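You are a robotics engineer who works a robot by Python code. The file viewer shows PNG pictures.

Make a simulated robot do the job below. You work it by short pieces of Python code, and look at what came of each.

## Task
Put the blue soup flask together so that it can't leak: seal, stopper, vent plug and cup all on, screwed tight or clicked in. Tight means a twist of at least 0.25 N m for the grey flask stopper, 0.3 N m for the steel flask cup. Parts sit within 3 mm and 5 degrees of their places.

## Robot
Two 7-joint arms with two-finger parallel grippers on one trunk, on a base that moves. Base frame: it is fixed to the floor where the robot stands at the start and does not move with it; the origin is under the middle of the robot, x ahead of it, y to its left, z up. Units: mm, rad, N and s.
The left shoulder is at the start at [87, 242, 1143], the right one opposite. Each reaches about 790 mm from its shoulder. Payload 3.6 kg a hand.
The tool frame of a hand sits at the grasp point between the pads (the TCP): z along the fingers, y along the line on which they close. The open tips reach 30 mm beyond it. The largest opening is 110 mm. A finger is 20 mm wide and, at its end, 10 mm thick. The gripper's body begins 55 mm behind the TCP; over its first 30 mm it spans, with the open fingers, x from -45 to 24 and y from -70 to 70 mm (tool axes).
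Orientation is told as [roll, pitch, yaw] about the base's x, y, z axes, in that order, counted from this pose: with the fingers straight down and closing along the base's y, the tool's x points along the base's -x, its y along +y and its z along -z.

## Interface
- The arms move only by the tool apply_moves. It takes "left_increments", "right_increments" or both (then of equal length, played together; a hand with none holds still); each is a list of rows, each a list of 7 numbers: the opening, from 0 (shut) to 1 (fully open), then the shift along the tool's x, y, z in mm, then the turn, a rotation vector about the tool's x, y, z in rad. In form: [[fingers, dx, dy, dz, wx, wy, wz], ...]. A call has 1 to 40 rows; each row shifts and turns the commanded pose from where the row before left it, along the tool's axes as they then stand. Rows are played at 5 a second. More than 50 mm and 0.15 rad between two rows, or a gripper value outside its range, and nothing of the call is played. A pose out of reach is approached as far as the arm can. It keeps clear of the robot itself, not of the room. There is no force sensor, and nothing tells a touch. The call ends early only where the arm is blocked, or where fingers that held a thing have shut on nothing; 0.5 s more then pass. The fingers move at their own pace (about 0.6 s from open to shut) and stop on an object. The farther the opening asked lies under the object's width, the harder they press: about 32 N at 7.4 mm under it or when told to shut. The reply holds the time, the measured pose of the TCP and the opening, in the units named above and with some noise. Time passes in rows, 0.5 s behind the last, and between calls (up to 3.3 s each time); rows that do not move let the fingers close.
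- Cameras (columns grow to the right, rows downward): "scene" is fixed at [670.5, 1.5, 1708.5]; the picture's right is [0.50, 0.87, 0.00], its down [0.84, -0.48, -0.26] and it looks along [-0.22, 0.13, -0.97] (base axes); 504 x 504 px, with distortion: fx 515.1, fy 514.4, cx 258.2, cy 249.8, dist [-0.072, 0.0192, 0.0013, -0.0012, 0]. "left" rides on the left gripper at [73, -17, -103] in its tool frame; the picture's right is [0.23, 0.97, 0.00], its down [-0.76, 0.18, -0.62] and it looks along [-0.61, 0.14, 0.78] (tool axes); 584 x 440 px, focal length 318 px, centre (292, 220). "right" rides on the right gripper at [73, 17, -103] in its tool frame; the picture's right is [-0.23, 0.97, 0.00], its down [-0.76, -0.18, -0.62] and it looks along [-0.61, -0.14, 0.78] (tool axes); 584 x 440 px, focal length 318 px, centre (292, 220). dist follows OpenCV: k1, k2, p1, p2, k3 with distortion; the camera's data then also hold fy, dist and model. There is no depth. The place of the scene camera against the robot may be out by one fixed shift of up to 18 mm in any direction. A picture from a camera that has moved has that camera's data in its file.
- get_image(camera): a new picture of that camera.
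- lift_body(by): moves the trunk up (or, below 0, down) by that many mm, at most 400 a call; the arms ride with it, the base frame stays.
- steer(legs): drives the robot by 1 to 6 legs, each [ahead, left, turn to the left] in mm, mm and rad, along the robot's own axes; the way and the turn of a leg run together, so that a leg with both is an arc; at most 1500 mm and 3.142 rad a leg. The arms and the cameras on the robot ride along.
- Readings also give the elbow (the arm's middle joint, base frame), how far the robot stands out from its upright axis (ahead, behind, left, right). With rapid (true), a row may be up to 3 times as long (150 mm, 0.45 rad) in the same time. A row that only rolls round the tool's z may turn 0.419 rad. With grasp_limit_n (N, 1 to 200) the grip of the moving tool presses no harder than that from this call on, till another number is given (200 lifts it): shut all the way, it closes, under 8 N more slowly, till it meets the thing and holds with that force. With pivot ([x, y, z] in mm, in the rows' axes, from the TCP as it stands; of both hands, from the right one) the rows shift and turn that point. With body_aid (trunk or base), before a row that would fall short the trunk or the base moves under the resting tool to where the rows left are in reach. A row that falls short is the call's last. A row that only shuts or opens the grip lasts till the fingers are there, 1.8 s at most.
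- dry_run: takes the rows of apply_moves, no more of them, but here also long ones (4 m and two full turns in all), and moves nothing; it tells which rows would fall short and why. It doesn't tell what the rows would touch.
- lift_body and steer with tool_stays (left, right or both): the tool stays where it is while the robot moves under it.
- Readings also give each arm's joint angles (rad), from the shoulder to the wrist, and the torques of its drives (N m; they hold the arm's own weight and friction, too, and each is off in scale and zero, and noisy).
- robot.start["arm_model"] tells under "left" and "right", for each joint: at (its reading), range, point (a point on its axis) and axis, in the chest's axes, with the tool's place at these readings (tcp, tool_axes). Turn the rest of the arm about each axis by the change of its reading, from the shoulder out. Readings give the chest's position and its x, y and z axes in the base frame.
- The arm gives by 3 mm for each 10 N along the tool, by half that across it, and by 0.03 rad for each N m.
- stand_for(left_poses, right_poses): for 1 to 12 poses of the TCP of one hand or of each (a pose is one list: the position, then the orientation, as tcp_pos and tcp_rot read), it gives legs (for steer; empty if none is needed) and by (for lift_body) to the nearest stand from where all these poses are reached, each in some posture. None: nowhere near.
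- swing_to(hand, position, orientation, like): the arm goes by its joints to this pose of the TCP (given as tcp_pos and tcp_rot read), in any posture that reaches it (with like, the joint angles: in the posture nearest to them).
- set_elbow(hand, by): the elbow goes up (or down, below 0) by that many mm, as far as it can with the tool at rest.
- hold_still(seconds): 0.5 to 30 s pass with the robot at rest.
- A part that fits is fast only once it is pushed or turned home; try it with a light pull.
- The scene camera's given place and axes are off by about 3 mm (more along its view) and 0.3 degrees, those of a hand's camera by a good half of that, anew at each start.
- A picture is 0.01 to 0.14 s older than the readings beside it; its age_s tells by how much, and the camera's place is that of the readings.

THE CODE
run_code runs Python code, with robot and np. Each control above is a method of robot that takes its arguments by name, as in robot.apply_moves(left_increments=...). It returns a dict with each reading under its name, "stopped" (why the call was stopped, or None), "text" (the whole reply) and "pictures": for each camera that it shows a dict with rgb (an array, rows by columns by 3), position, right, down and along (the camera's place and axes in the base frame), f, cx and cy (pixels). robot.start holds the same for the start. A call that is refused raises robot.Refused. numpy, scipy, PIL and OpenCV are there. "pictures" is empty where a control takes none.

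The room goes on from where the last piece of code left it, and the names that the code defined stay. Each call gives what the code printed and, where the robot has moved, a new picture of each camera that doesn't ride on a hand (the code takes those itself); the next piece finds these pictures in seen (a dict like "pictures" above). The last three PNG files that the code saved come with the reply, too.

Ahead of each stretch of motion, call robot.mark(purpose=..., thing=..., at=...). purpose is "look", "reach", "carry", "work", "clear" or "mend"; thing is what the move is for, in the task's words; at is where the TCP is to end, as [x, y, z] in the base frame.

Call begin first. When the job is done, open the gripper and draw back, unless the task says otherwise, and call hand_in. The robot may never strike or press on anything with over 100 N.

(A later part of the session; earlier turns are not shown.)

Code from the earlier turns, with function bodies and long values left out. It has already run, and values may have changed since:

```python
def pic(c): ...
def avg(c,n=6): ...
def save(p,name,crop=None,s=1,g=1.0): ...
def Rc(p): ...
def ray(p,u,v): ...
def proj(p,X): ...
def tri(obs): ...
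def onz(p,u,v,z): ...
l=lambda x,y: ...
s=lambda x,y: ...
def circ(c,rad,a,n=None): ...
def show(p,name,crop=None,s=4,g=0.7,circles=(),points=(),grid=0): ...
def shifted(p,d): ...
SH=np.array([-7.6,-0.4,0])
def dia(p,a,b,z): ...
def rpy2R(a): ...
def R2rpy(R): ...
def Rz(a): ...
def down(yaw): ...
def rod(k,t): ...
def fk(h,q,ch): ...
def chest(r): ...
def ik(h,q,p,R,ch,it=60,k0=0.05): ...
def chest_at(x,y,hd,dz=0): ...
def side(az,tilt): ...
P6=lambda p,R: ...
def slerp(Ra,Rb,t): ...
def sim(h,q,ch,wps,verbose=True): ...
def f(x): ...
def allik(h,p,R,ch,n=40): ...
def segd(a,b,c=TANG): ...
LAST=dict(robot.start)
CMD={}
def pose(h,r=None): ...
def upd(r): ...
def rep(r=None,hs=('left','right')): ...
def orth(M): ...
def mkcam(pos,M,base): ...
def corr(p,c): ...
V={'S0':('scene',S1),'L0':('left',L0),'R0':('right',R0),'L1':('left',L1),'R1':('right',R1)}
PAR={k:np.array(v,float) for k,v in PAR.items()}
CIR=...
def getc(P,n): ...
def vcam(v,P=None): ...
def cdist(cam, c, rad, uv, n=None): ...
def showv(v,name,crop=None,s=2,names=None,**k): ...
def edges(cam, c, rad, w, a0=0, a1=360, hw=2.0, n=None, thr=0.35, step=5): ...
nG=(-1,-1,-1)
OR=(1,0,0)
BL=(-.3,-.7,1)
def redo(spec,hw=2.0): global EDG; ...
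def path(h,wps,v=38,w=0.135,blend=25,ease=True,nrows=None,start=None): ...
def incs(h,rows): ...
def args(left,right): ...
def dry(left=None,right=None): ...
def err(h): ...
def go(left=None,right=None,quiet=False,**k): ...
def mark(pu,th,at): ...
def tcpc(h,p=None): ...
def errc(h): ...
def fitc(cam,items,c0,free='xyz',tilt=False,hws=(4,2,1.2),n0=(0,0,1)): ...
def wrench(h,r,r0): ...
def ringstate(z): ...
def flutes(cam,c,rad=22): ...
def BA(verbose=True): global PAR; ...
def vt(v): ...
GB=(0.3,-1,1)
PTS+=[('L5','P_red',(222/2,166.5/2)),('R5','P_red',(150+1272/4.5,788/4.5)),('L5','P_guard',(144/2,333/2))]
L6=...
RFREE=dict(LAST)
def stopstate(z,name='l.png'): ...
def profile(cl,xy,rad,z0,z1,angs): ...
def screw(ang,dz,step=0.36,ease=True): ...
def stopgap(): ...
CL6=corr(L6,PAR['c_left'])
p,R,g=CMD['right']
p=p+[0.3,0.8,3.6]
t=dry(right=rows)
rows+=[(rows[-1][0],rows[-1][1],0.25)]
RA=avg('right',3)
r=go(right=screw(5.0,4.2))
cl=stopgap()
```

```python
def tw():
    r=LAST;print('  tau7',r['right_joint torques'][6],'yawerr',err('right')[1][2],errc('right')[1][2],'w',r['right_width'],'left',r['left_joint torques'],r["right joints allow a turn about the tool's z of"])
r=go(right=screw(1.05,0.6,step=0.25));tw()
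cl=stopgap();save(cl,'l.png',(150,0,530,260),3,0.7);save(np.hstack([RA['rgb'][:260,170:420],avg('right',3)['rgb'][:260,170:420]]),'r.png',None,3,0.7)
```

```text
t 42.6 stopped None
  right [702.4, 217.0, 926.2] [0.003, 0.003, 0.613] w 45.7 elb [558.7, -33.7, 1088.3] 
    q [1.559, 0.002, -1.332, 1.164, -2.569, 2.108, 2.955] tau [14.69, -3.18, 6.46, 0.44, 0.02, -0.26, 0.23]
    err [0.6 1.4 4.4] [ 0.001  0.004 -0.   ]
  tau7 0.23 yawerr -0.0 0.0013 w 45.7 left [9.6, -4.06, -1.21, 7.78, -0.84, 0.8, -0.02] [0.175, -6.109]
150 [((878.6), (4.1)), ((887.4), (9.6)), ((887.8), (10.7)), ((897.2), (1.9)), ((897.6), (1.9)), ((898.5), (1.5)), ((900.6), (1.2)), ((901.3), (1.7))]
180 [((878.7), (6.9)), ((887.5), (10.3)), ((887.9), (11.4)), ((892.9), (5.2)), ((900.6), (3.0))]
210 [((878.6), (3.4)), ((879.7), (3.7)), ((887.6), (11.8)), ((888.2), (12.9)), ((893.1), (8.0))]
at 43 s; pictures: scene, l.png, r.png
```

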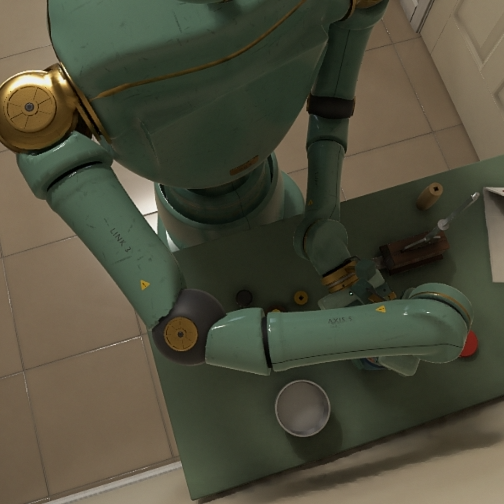

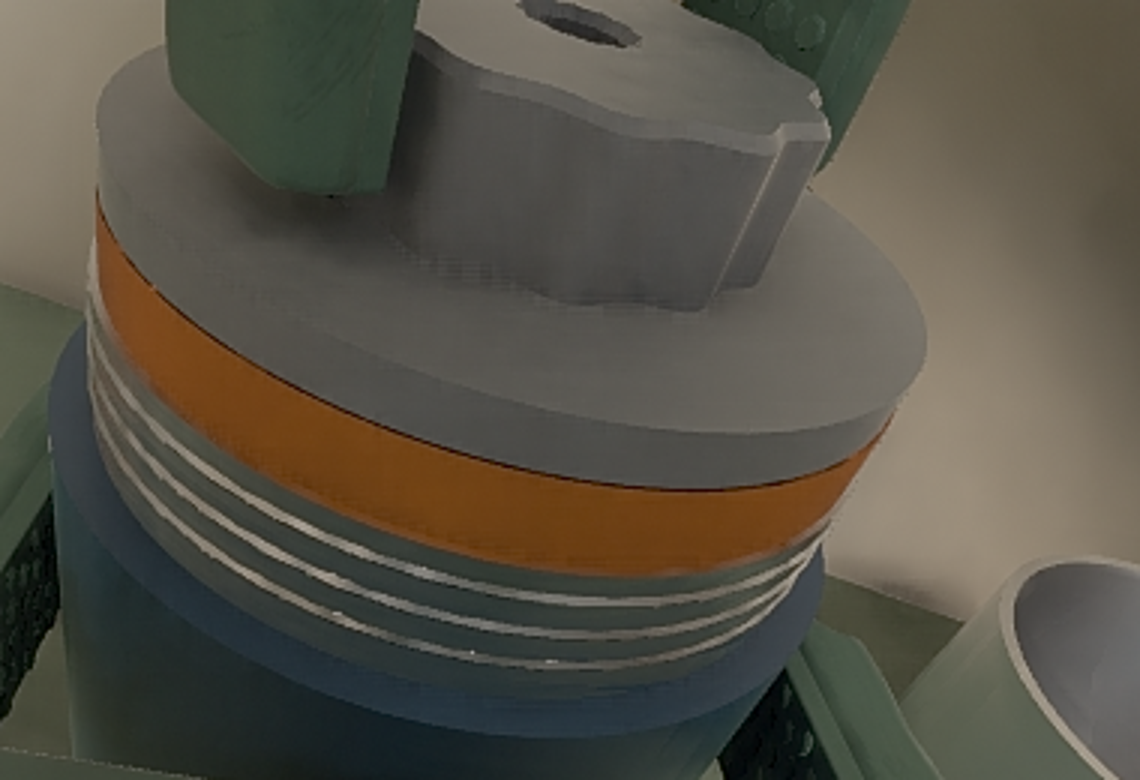

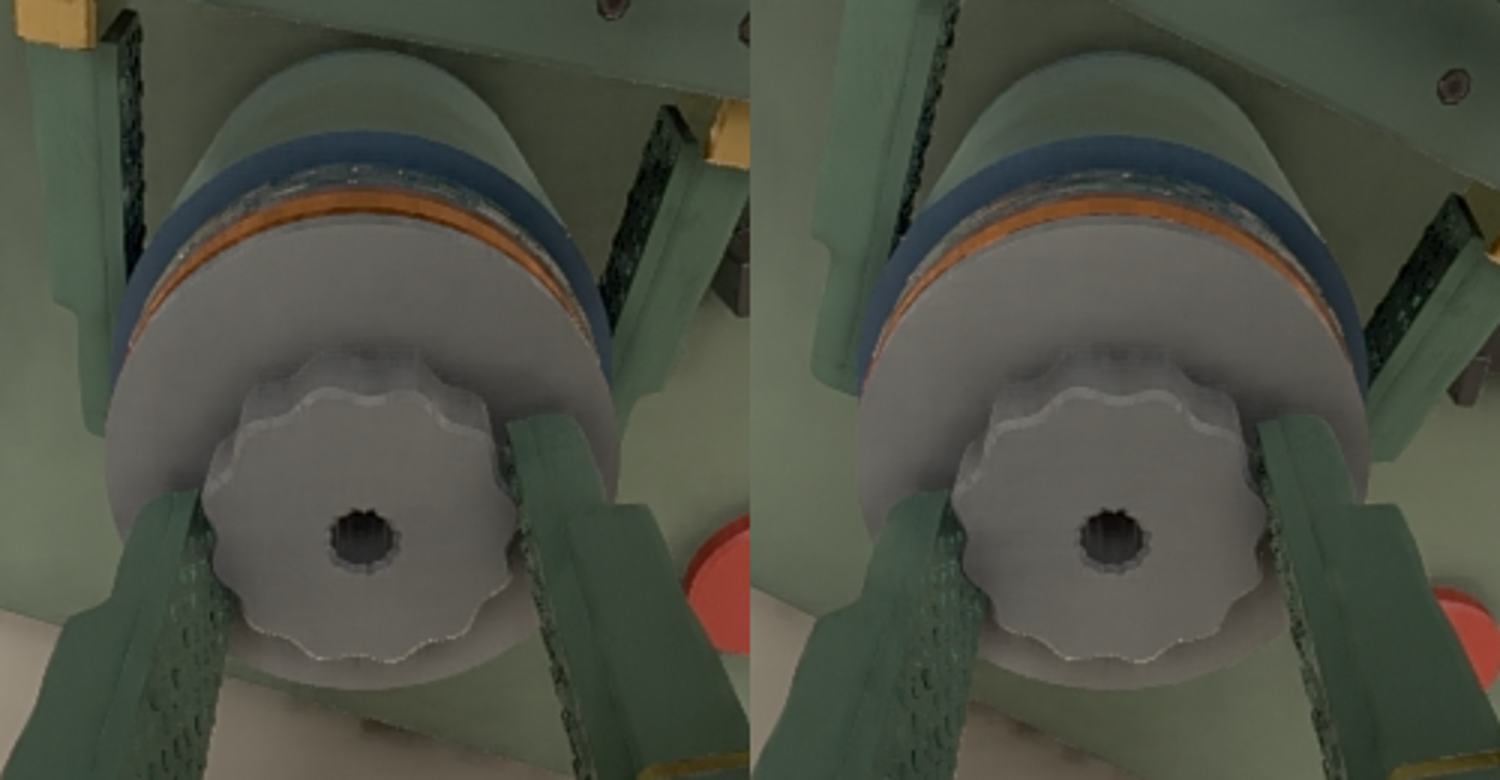

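```python
p,R,g=CMD['right']
r=go(right=[(p,R,0.55)],quiet=True)
rows=screw(-np.pi,0.3,step=0.41);rows+=[(rows[-1][0],rows[-1][1],0.25)]
r=go(right=rows);tw()
RA=avg('right',3);tot=0
for a in [0.4]+[0.15]*8:
    r=go(right=screw(a,0.5*a,step=0.2,ease=False),quiet=True);tot+=a;print(round(tot,2),end='');tw()
    if abs(r['right_joint torques'][6]-0.22)>0.2: break
cl=stopgap();save(cl,'l.png',(150,0,530,260),3,0.7);save(np.hstack([RA['rgb'][:260,170:420],avg('right',3)['rgb'][:260,170:420]]),'r.png',None,3,0.7)
```

```text
t 45.9 stopped None
  right [701.5, 216.7, 926.9] [-0.001, -0.004, -2.53] w 45.8 elb [566.8, -37.2, 1148.3] 
    q [1.784, 0.009, -1.707, 1.159, -2.032, 1.756, 0.016] tau [15.92, -2.21, 7.17, -2.07, 0.25, -0.02, 0.17]
    err [-0.3  1.1  5.4] [-0.001  0.004 -0.002]
  tau7 0.17 yawerr -0.002 0.0002 w 45.8 left [8.55, -3.99, -1.18, 7.31, -0.79, 0.75, -0.07] [3.316, -2.967]
0.4  tau7 0.18 yawerr -0.004 -0.0029 w 45.9 left [8.16, -3.66, -0.91, 6.92, -0.68, 0.53, -0.3] [2.793, -3.491]
0.55  tau7 0.32 yawerr 0.0 0.0012 w 45.9 left [8.27, -3.63, -1.48, 7.67, -0.74, 0.72, -0.33] [2.793, -3.491]
0.7  tau7 0.73 yawerr 0.017 0.0193 w 45.9 left [8.41, -4.24, -1.6, 7.23, -0.73, 0.5, -0.27] [2.618, -3.665]
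150 [((877.8), (4.1)), ((886.7), (5.7)), ((891.7), (1.7)), ((901.1), (1.0)), ((901.7), (1.2)), ((902.1), (1.0))]
180 [((878.0), (7.8)), ((878.8), (2.9)), ((886.8), (5.6)), ((891.8), (5.2)), ((899.2), (0.9)), ((900.5), (2.3))]
210 [((877.9), (3.7)), ((879.1), (3.4)), ((886.8), (4.3)), ((887.1), (4.8)), ((892.1), (5.4))]
at 48 s; pictures: scene, l.png, r.png
```

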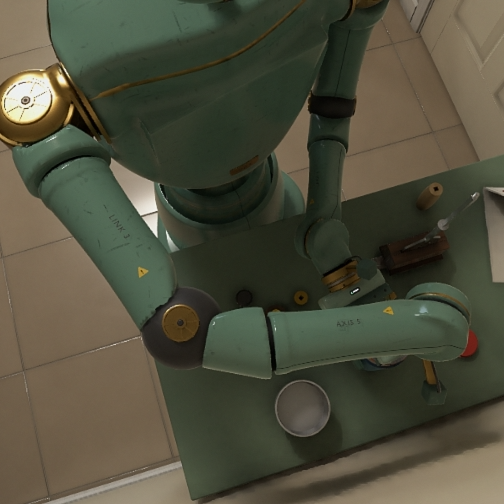

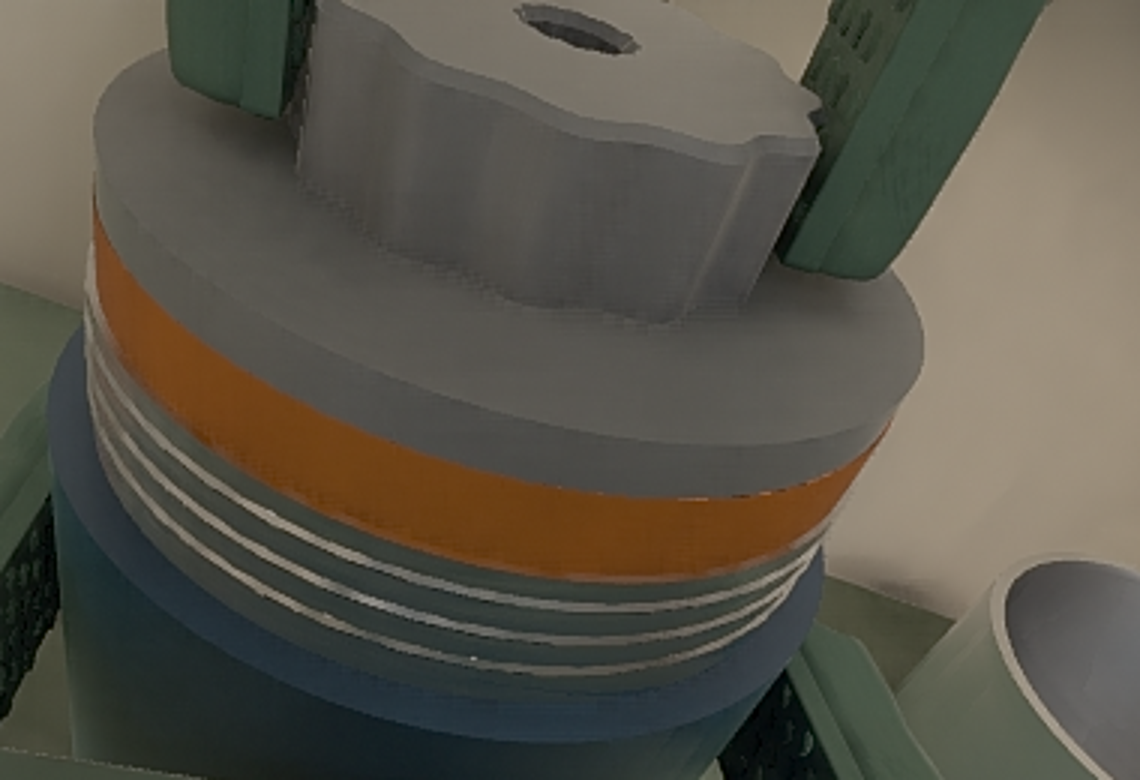

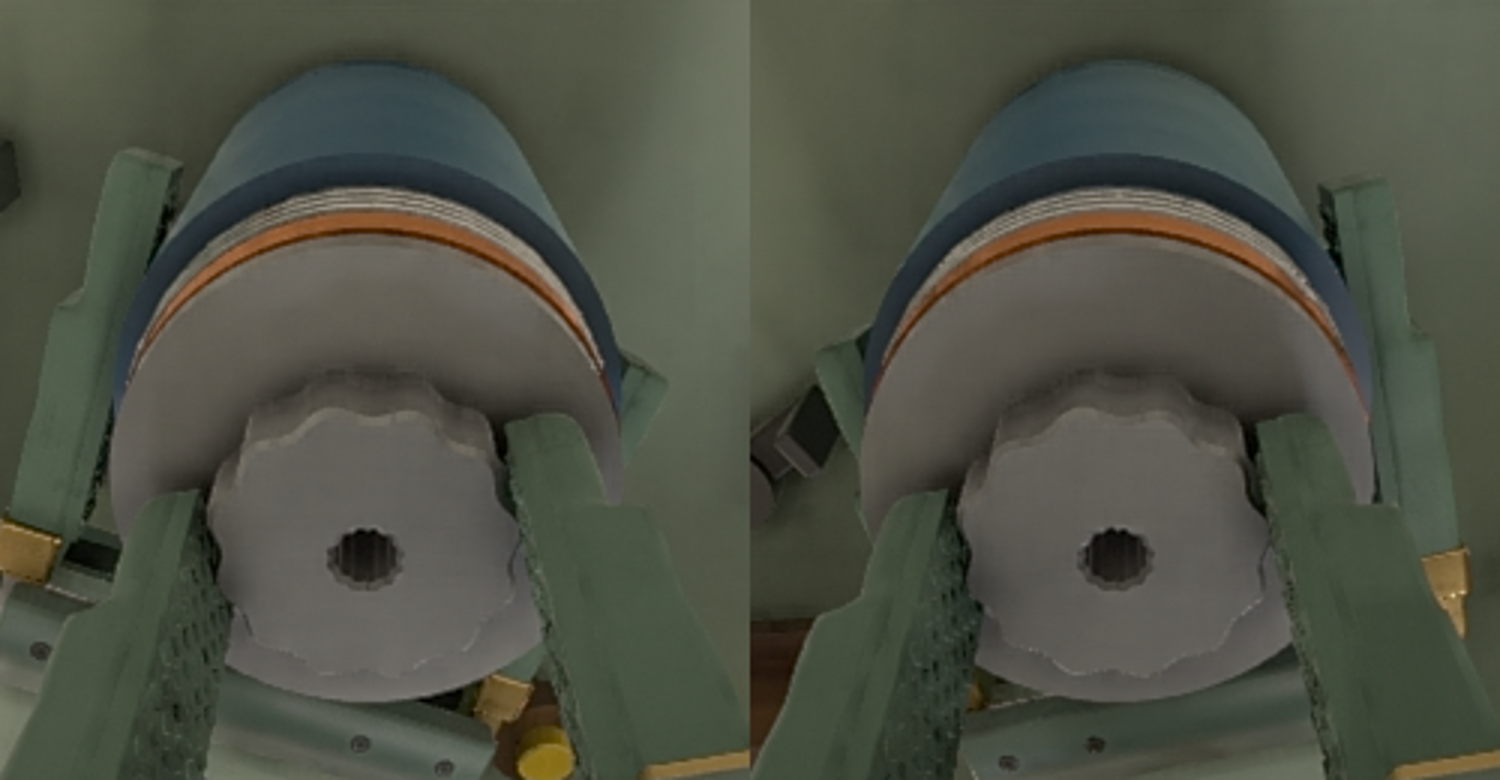

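```python
p,R,g=CMD['right'];pl_,Rl,gl=CMD['left']
mark('clear','grey flask stopper',p+[0,0,30])
r=go(left=[(pl_,Rl,gl),(pl_,Rl,1.0)],right=[(p,R@Rz(-0.015),g),(p,R@Rz(-0.015),0.55)],quiet=True);print(err('right'),errc('right'),err('left'),errc('left'))
CMD['right'][0]=CMD['right'][0]+[0.3,0.8,3.8]
px,py=PAR['plug'];p=CMD['right'][0];YP=-2.55
ll=path('left',[((610,215,845),side(0,0.1),None),((515,272,868),side(-0.3,0.0),None)],v=36)
rr=path('right',[(p+[0,0,32],None,None),((650,120,955),down(-2.95),0.4),((px+5,py,905),down(-2.65),0.33),((px,py,832),down(YP),0.33)],v=30,blend=18)
for a,b in zip(ll+[ll[-1]]*9,rr): print(a[0].round(),b[0].round())
t=dry(ll,rr)
if 'every row' in t:
    mark('reach','vent plug',(px,py,803))
    r=go(ll,rr);print(errc('right'))
    V['R7']=('right',avg('right'));showv('R7','r.png',(200,50,400,250),6,names=['pl','stand_b']);L7=avg('left');save(L7,'l.png',None,2,0.7)
```

```text
(array([-0.3,  1. ,  5.7]), array([-0.001,  0.01 , -0.006])) (array([-0.1,  1.9,  4.1]), array([ 0.0007,  0.0069, -0.0051])) (array([ 1.1, -0.2,  1.9]), array([-0.003, -0.001,  0.001])) (array([ 0.3, -1.7,  2.2]), array([-0.0021, -0.0022,  0.0009]))
[676. 216. 839.] [702. 216. 941.]
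[643. 215. 842.] [696. 205. 956.]
[611. 218. 846.] [683. 182. 956.]
[582. 232. 852.] [670. 157. 956.]
[554. 248. 859.] [656. 132. 955.]
[526. 265. 865.] [638. 116. 947.]
[515. 272. 868.] [616. 107. 932.]
[515. 272. 868.] [593.  99. 917.]
[515. 272. 868.] [576.  93. 899.]
[515. 272. 868.] [573.  92. 871.]
[515. 272. 868.] [571.  92. 843.]
[515. 272. 868.] [570.  92. 832.]
dry 7 12 every row is in reach
t 52.1 stopped None
  left [513.5, 271.7, 871.4] [-1.931, 1.572, 0.912] w 109.9 elb [142.9, 546.8, 879.5] 
    q [-0.223, 0.518, -0.764, 2.302, -1.22, -0.668, -1.552] tau [-0.78, 2.45, 0.27, 6.22, -0.49, -0.03, 0.04]
  right [570.5, 90.6, 831.4] [-0.004, -0.003, -2.553] w 37.9 elb [540.5, -189.7, 1092.0] 
    q [1.604, 0.508, -1.803, 1.993, -2.302, 1.611, 0.485] tau [12.47, -1.18, 7.02, -0.2, -0.03, 0.1, 0.23]
    err [-1.5 -0.3  3.4] [-0.001  0.001  0.001]
    err [ 0.4 -1.4 -0.6] [ 0.002  0.005 -0.003]
(array([-0.1, -1.5, -0.7]), array([ 0.0001,  0.0025, -0.0005]))
at 52 s; pictures: scene, r.png, l.png
```

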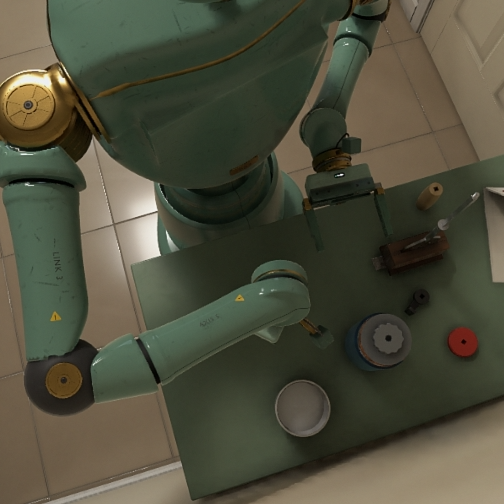

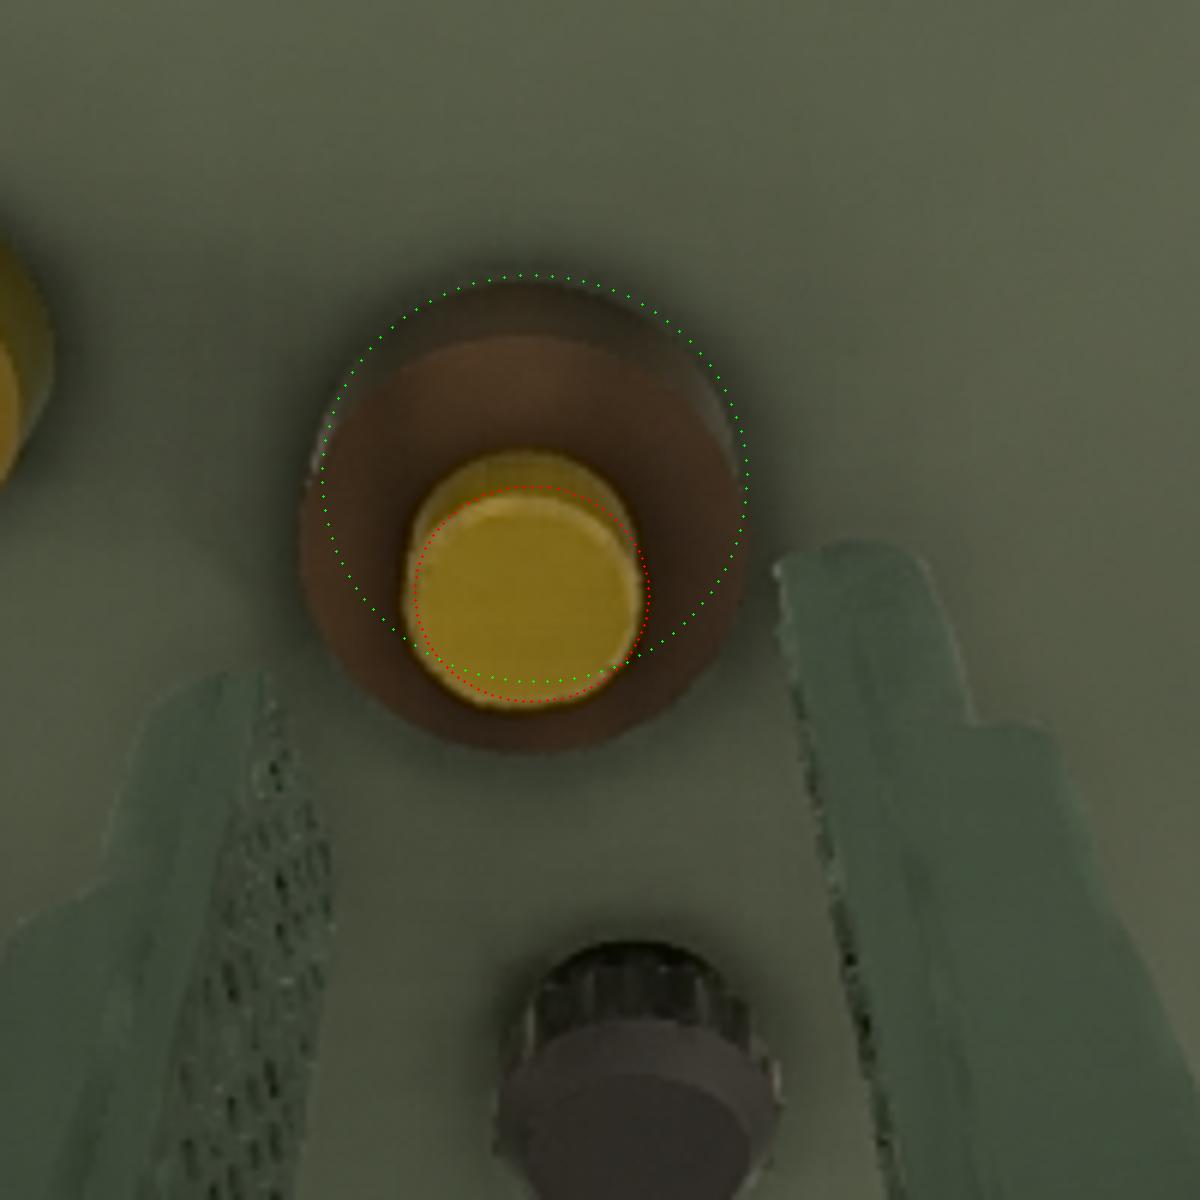

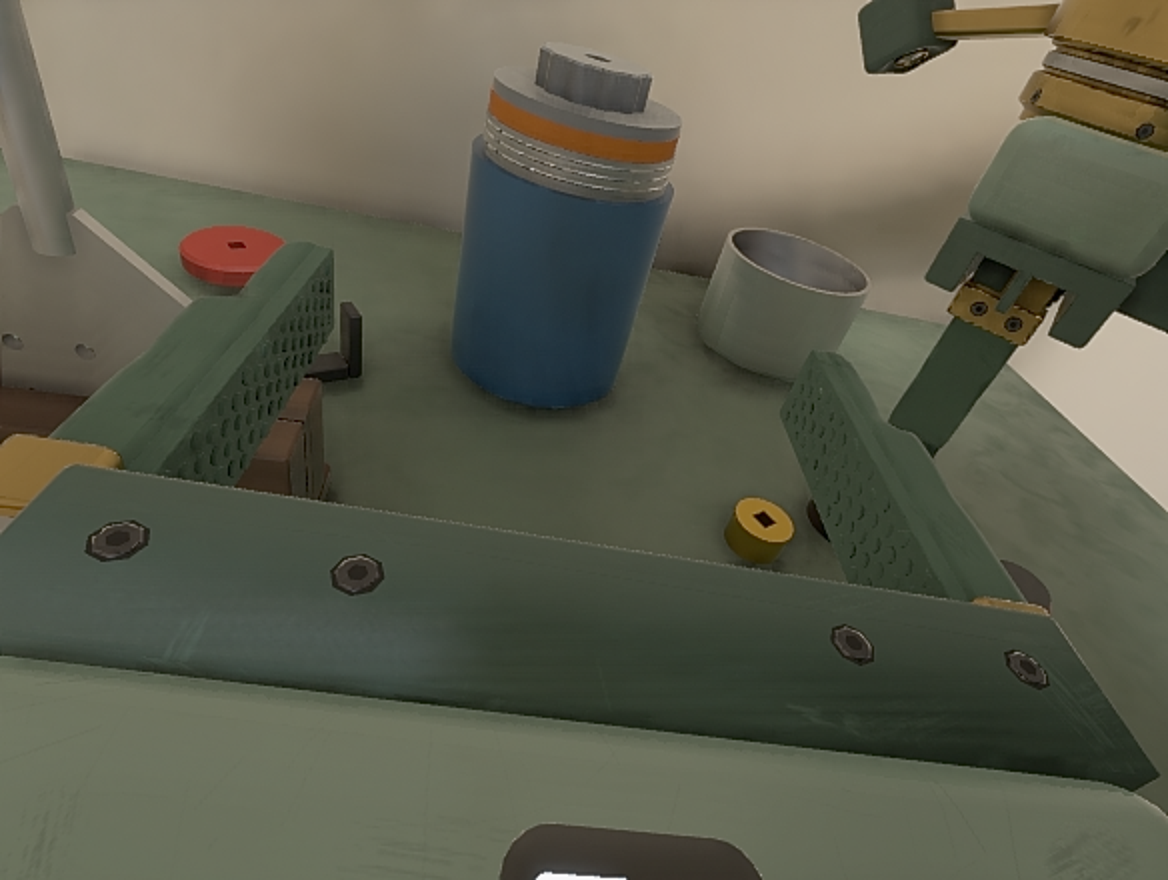

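```python
V['L7']=('left',L7);V['S2']=('scene',shifted(avg('scene',8),SH))
PAR['stand_z'][:]=772;PAR['fl2']=np.array([701.8,215.6]);PAR['st2_z']=np.array([905.]);PAR['stf2_z']=np.array([891.5]);PAR['plb_r']=np.array([10.3])
CIR.update(stand_t=('plug','stand_z','stand_r'),pl_b=('plug','stand_z','plb_r'),hole2=('fl2','st2_z','hole_r'),flange2=('fl2','stf2_z','stf_r'),fl2_b=('fl2','tz','fl_r'),sh2=('fl2','sh_z','sh_r'))
PTS+=[('L7','hole2',(598/2,58.5/2)),('L7','P_yel',(765.5/2,519.5/2)),('L7','P_red',(236.5/2,245/2))]
YE=(1,1,-1)
sp=[('R7','pl',YE,110,295),('R7','pl_b',YE,-35,80),('R7','stand_t',(1,-.7,0),0,360),('S2','hole2',nG,0,360),('S2','fl2_b',BL,200,320),('L7','fl2_b',BL,90,240),('L7','cup_o',OR,70,210)]
redo(sp,3);BA(False);redo(sp,1.3);BA()
showv('R7','r.png',(230,80,350,200),7,names=['pl','stand_b','stand_t','pl_b']);showv('L7','l.png',(220,10,360,120),8,names=['hole2','flange2','sh2']);showv('S2','s.png',(340,300,430,380),10,names=['hole2','flange2','sh2'])
```

```text
cost 149.5 {'c_left': [1.9, -0.2, 0.9, -0.1, 0.9, -1.2], 'c_right': [0.5, -0.9, 2.1, -1.1, 0.7, 1.4], 'c_scene': [4.0, -1.7, -3.5, 1.8, 3.5, -2.4], 'tip': [28.7], 'ring': [509.1, -34.3], 'flask': [703.2, 216.2], 'cup': [730.9, 48.2], 'stop': [572.0, 240.2], 'plug': [569.8, 92.2], 'tz': [760.6], 'ring_z': [767.9], 'ring_ro': [41.0], 'ring_ri': [34.1], 'fl_z': [878.1], 'fl_ro': [41.8], 'lip_z': [881.7], 'lip_ri': [31.2], 'sh_z': [863.7], 'fl_r': [45.6], 'cup_z': [819.6], 'cup_ro': [46.2], 'cup_ri': [43.1], 'st_z': [797.4], 'hole_r': [4.7], 'stf_z': [783.8], 'stf_r': [40.7], 'stb_r': [30.2], 'pl_z': [782.7], 'pl_r': [10.0], 'stand_z': [773.5], 'stand_r': [19.9], 'P_yel': [564.5, 149.0, 773.1], 'P_red': [784.7, 364.5, 772.2], 'P_guard': [675.8, 345.9, 770.4], 'P_bolt': [575.0, 303.0, 767.0], 'v_L0':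 [-0.1, -0.1, -0.3, -1.6, 0.3, 1.4], 'v_R0': [0.4, 0.1, 0.3, -0.3, 0.2, 0.7], 'v_L1': [-0.4, -0.3, -0.1, 0.2, 0.2, 1.2], 'v_R1': [-0.9, -0.5, -0.1, -1.2, 0.9, -0.1], 'v_R2': [0.3, 0.3, -0.8, 0.3, 0.3, -1.2], 'v_R3': [0.5, 0.1, -0.1, 0.0, -0.4, -0.1], 'v_R4': [-0.9, 0.2, -0.2, -0.5, 0.4, 0.2], 'seal': [704.3, 216.1], 'seal_z': [886.3], 'sh_r': [45.4], 'v_L5': [-0.0, 0.3, -0.5, 0.3, -0.3, -1.4], 'v_R5': [-0.1, 0.3, 0.6, 1.4, -0.7, 0.5], 'fl2': [702.3, 213.8], 'st2_z': [905.5], 'stf2_z': [891.5], 'plb_r': [9.9], 'v_R7': [0.5, -0.3, 0.1, -0.0, -0.5, -0.2], 'v_L7': [-0.6, 0.6, 0.2, 0.9, 0.6, -0.1]}
at 52 s; pictures: r.png, l.png, s.png
```

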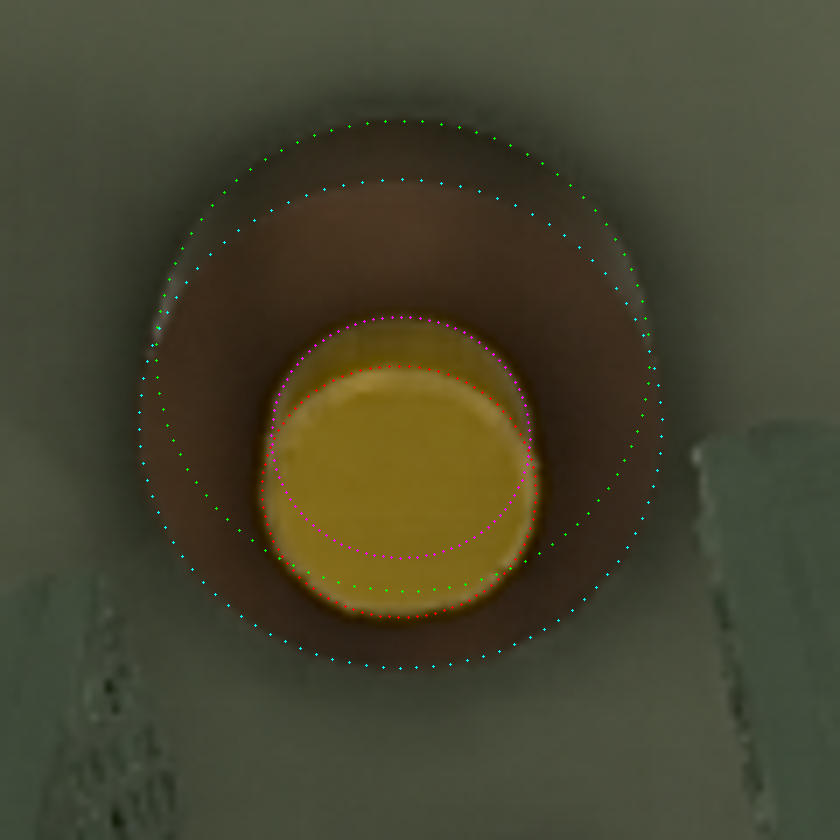

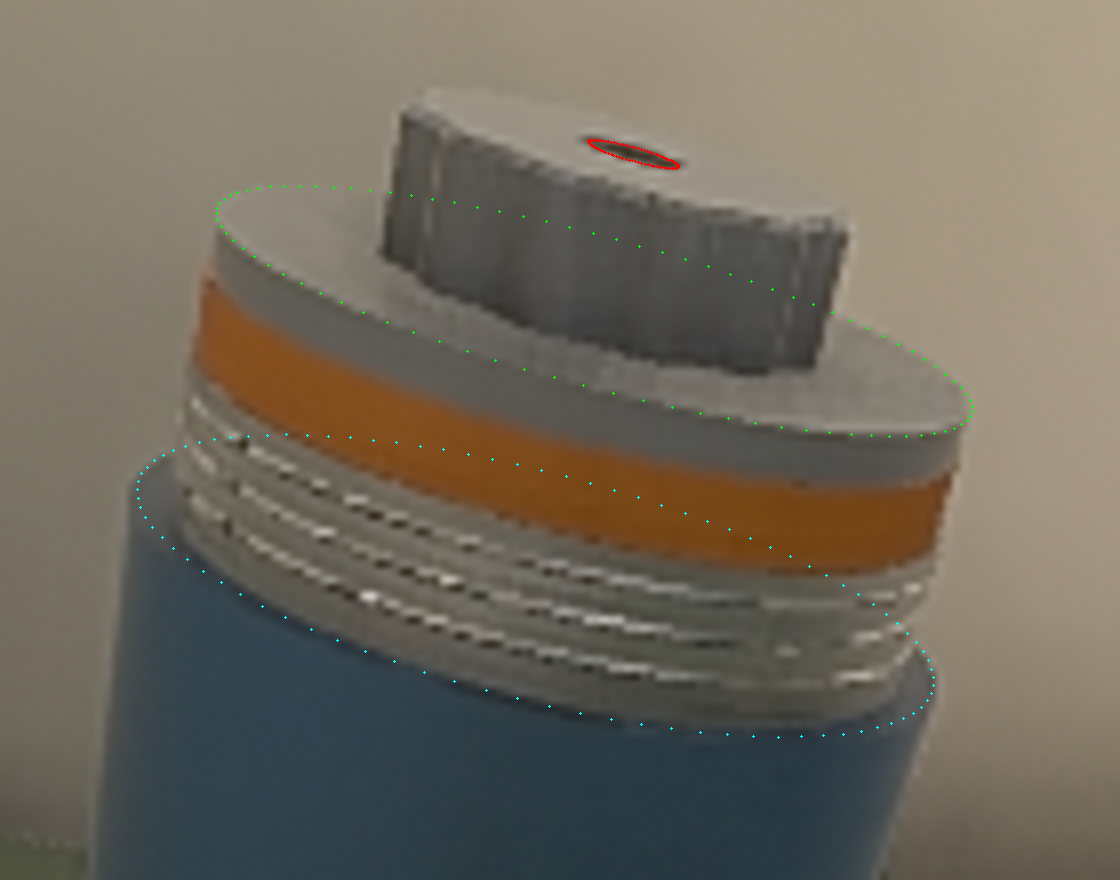

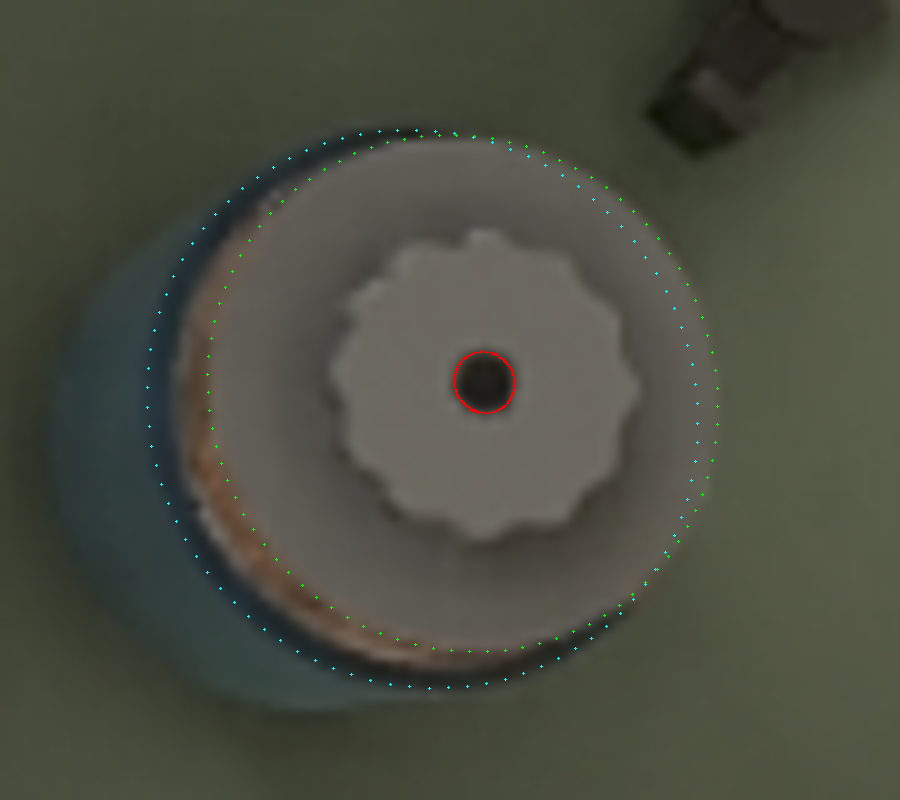

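```python
t,R=vt('R7');print(t,CMD['right'][0]);CMD['right'][0]=t;CMD['right'][1]=slerp(CMD['right'][1],R,0.8)
px,py=PAR['plug']
rows=path('right',[((px,py,803.8),down(YP),0.28)],v=20);rows+=[(rows[-1][0],rows[-1][1],0.0)]
r=go(right=rows,grasp_limit_n=32);print(errc('right'))
RP=avg('right',4);cam=corr(RP,PAR['c_right']);t,R=tcpc('right',RP)
a=fitc(cam,[(0,10,YE,130,280),(-9.2,9.9,YE,-25,70)],getc(PAR,'pl')[0],free='xy');print(a,R.T@(a[0]-t))
save(RP,'rp.png',(230,100,350,220),5,0.7)
if 16<r['right_width']<22:
    hx,hy=PAR['fl2'];YI=-1.87
    mark('carry','vent plug',(hx,hy,936))
    rows=path('right',[((px,py,822),None,None)],v=10,ease=False)
    rows+=path('right',[((px+5,py+5,915),down(-2.3),None),((650,165,972),down(-2.0),None),((hx,hy,966),down(YI),None)],v=34,start=rows[-1])
    t=dry(right=rows)
    if 'every row' in t:
        r=go(right=rows);print(errc('right'))
        R8=avg('right');L8=avg('left')
        show(corr(R8,PAR['c_right']),'r.png',(190,30,400,230),6,circles=[getc(PAR,n) for n in('hole2','flange2')]);save(L8,'l.png',(240,0,360,80),8,0.7)
```

```text
[570.36221887  90.05299762 831.03336763] [570.06296827  92.03947977 832.        ]
t 53.5 stopped None
  right [567.6, 94.3, 805.1] [-0.004, -0.005, -2.553] w 18.2 elb [538.1, -179.9, 1076.6] 
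    q [1.55, 0.483, -1.826, 1.953, -2.342, 1.574, 0.504] tau [12.58, -1.68, 6.84, 0.32, -0.03, 0.1, 0.21]
    err [-2.2  2.1  1.3] [ 0.001  0.006 -0.003]
(array([-1. ,  2.7,  1.5]), array([ 0.002 ,  0.0044, -0.0026]))
(array([568.23347619,  94.85069878, 782.68215782]), array([0., 0., 1.]), 0.4, 67) [-0.47059037 -0.19482886 22.57953075]
dry 0 12 every row is in reach
t 56.4 stopped None
  right [703.1, 215.7, 968.8] [-0.002, 0.001, -1.873] w 18.0 elb [562.1, -34.5, 1185.5] 
    q [1.909, 0.01, -1.756, 1.171, -1.902, 1.761, -0.653] tau [15.6, -0.08, 6.88, -3.2, -0.08, 0.05, 0.22]
    err [0.8 1.9 2.8] [ 0.002  0.002 -0.003]
(array([0. , 2.3, 3.1]), array([0.0014, 0.0009, 0.0001]))
at 56 s; pictures: scene, rp.png, r.png, l.png
```

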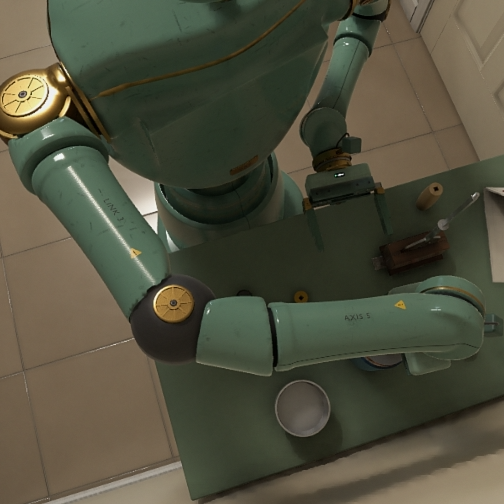

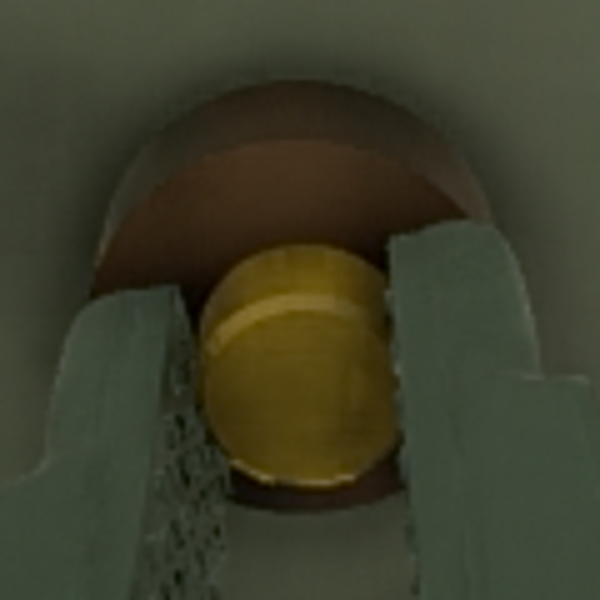

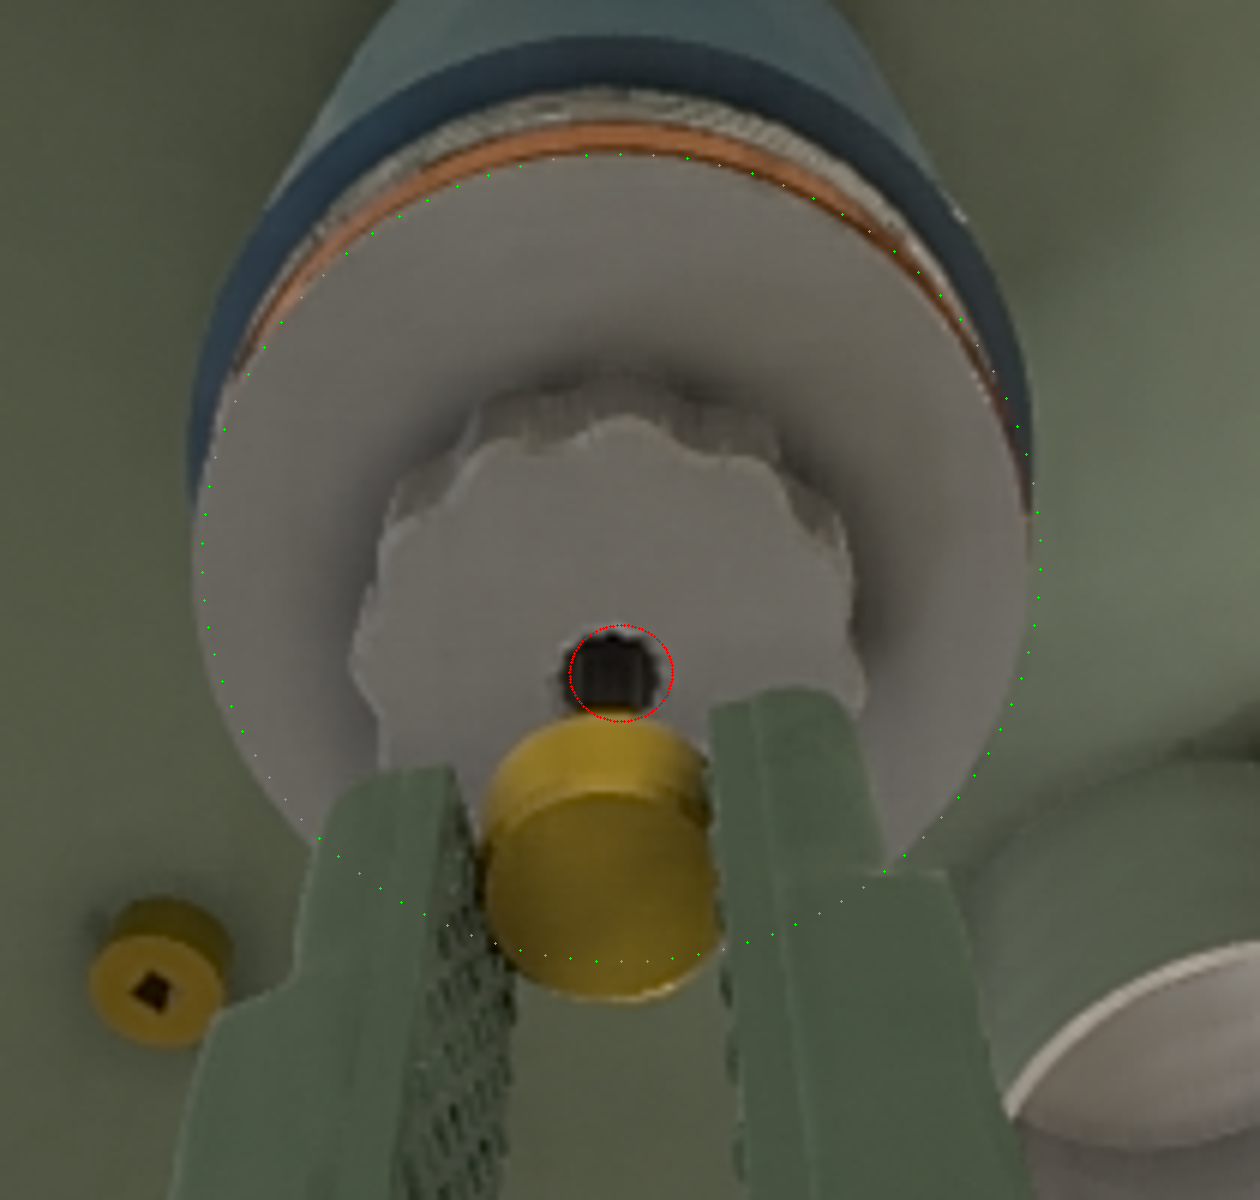

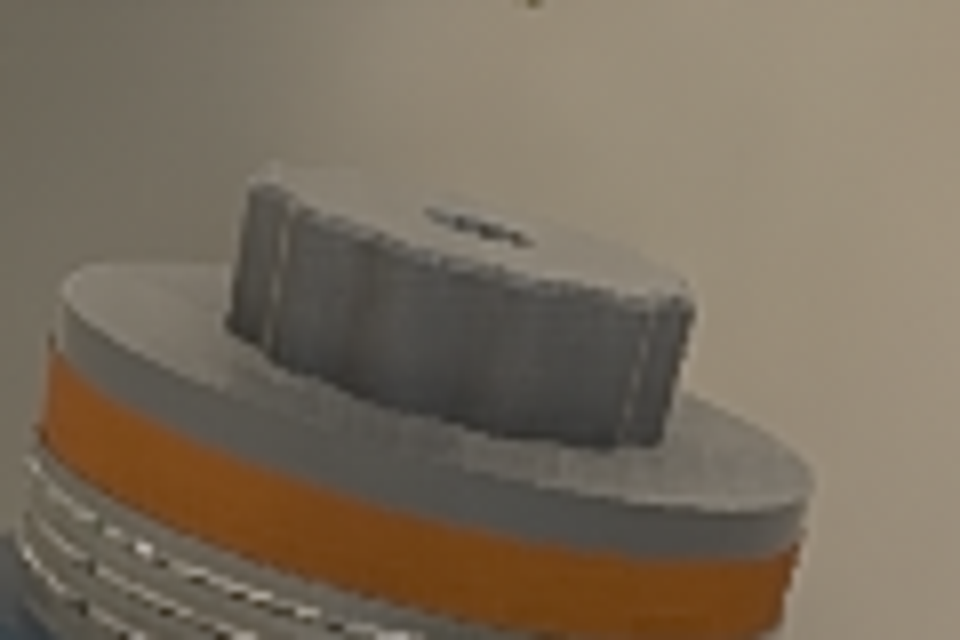

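```python
def plugrel(Rp,hole=True):
    cam=corr(Rp,PAR['c_right']);t,R=tcpc('right',Rp);a0=np.degrees(np.arctan2(*(cam['position']-t)[[1,0]]))
    a=fitc(cam,[(0,10,(.5,.5,-1),a0+120,a0+250),(-9.2,9.9,(.5,.5,-1),a0-65,a0+65)],t+R@[-.5,-.2,22.3],free='xy',hws=(2,1))
    it=[(0,40.7,GB,a0+85,a0+130),(0,40.7,GB,a0-130,a0-90),(-5,40.7,(-1,0,1),a0-45,a0+45)]
    b=fitc(cam,it,getc(PAR,'flange2')[0],free='xy');b2=fitc(cam,it,getc(PAR,'flange2')[0])
    print('plug',a[0].round(2),a[2:],(R.T@(a[0]-t)).round(2),'flange',b[0].round(2),b[2:],b2[0].round(2),b2[2:])
    if hole: print('hole',fitc(cam,[(0,4.7,nG,a0-125,a0+125)],getc(PAR,'hole2')[0],free='xy',hws=(3,1.5)))
    return b[0]-a[0]
print(plugrel(R8))
cl=corr(L8,PAR['c_left']);print(proj(cl,[[702.3,213.8,z] for z in(905.5,920,925,930)]),(240+478/8,228/8),(240+530/8,6/8))
```

```text
plug [702.16 215.81 946.84] (0.43, 79) [-0.31  0.01 22.3 ] flange [701.04 213.79 891.5 ] (0.26, 59) [701.08 213.85 891.79] (0.25, 59)
hole (array([701.04958552, 213.83119057, 905.52638167]), array([0., 0., 1.]), 0.27, 84)
[ -1.12063476  -2.01834714 -55.34230081]
[[300.62552635  29.93925082]
 [305.04188774   9.35790867]
 [306.63721062   1.92330741]
 [308.2719296   -5.69488946]] (299.75, 28.5) (306.25, 0.75)
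at 56 s; pictures: none, as the robot has not moved
```

```python
p=CMD['right'][0]+[-1.1,-2.0,0]
rows=[(p-[0,0,7],CMD['right'][1],0.0),(p-[0,0,13],CMD['right'][1],0.0),(p-[0,0,16],CMD['right'][1],0.0)]
r=go(right=rows);RFREE=dict(LAST)
d=plugrel(avg('right',4),False);print(d)
save(avg('left'),'l.png',(260,0,350,60),10,0.7)
```

```text
t 57.3 stopped None
  right [700.3, 214.7, 951.8] [0.0, 0.001, -1.875] w 18.0 elb [562.6, -39.0, 1176.2] 
    q [1.88, 0.016, -1.765, 1.185, -1.916, 1.731, -0.628] tau [15.53, -1.24, 6.36, -3.17, 0.02, 0.05, 0.18]
    err [-0.9  2.9  1.8] [ 0.001 -0.    -0.005]
plug [700.87 214.38 928.57] (0.42, 78) [-0.25  0.02 22.3 ] flange [701.65 213.51 891.5 ] (0.46, 55) [701.4  213.37 890.39] (0.27, 57)
[  0.77583149  -0.87091353 -37.0741388 ]
at 57 s; pictures: scene, l.png
```

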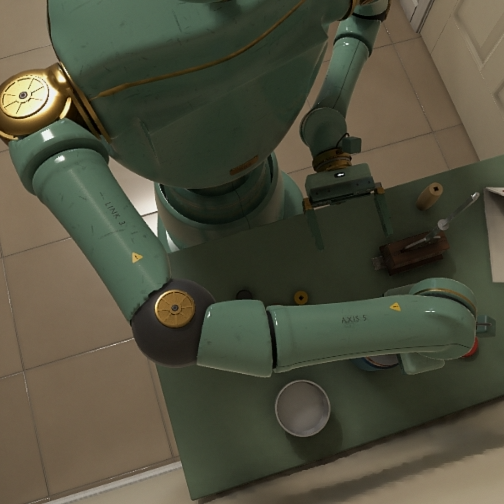

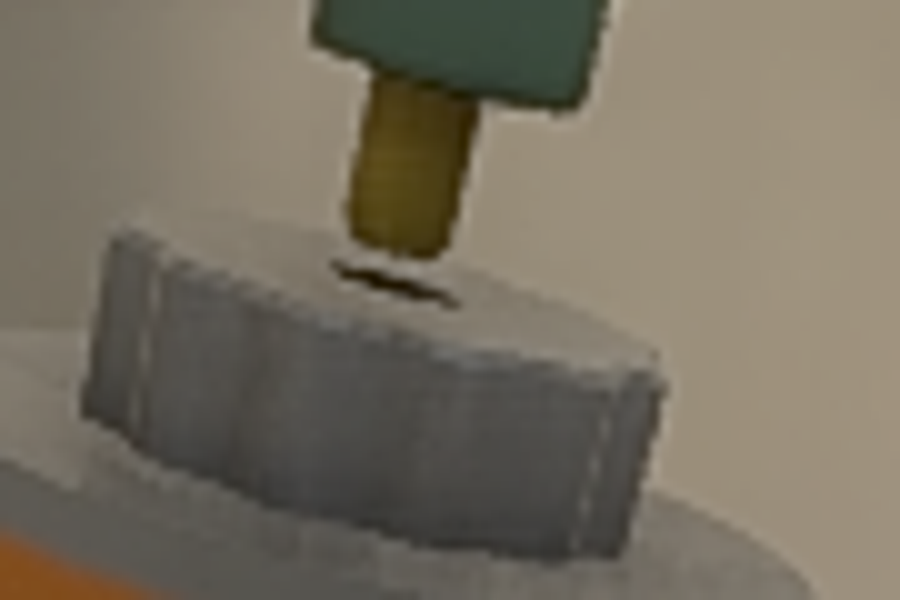

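```python
p=CMD['right'][0]+[0.5,-0.8,0];R=CMD['right'][1]
rows=[(p-[0,0,z],R,0.0) for z in(0.8,2.5,5,8,11,14,16.5)]
mark('work','vent plug',rows[-1][0])
r=go(right=rows);print(wrench('right',r,RFREE),errc('right'))
d=plugrel(avg('right',4),False);print(d)
save(avg('left'),'l.png',(260,0,350,60),10,0.7);save(avg('right',3),'r.png',(190,30,400,230),5,0.7)
```

```text
t 59.0 stopped None
  right [702.2, 214.6, 938.2] [-0.002, 0.001, -1.875] w 18.0 elb [565.8, -37.7, 1163.6] 
    q [1.852, 0.016, -1.773, 1.182, -1.925, 1.707, -0.62] tau [13.41, -0.91, 4.82, -2.96, -0.31, 0.05, 0.24]
    err [0.5 3.6 4.7] [ 0.002  0.002 -0.005]
[-1.1  1.2  4.9] (array([-0.3,  2.6,  3.1]), array([ 0.001 ,  0.0016, -0.0037]))
plug [701.12 213.29 914.29] (0.36, 77) [-0.36 -0.11 22.3 ] flange [701.44 213.41 891.5 ] (0.43, 56) [701.27 213.32 890.76] (0.27, 56)
[  0.32855333   0.11525429 -22.79481021]
at 59 s; pictures: scene, l.png, r.png
```

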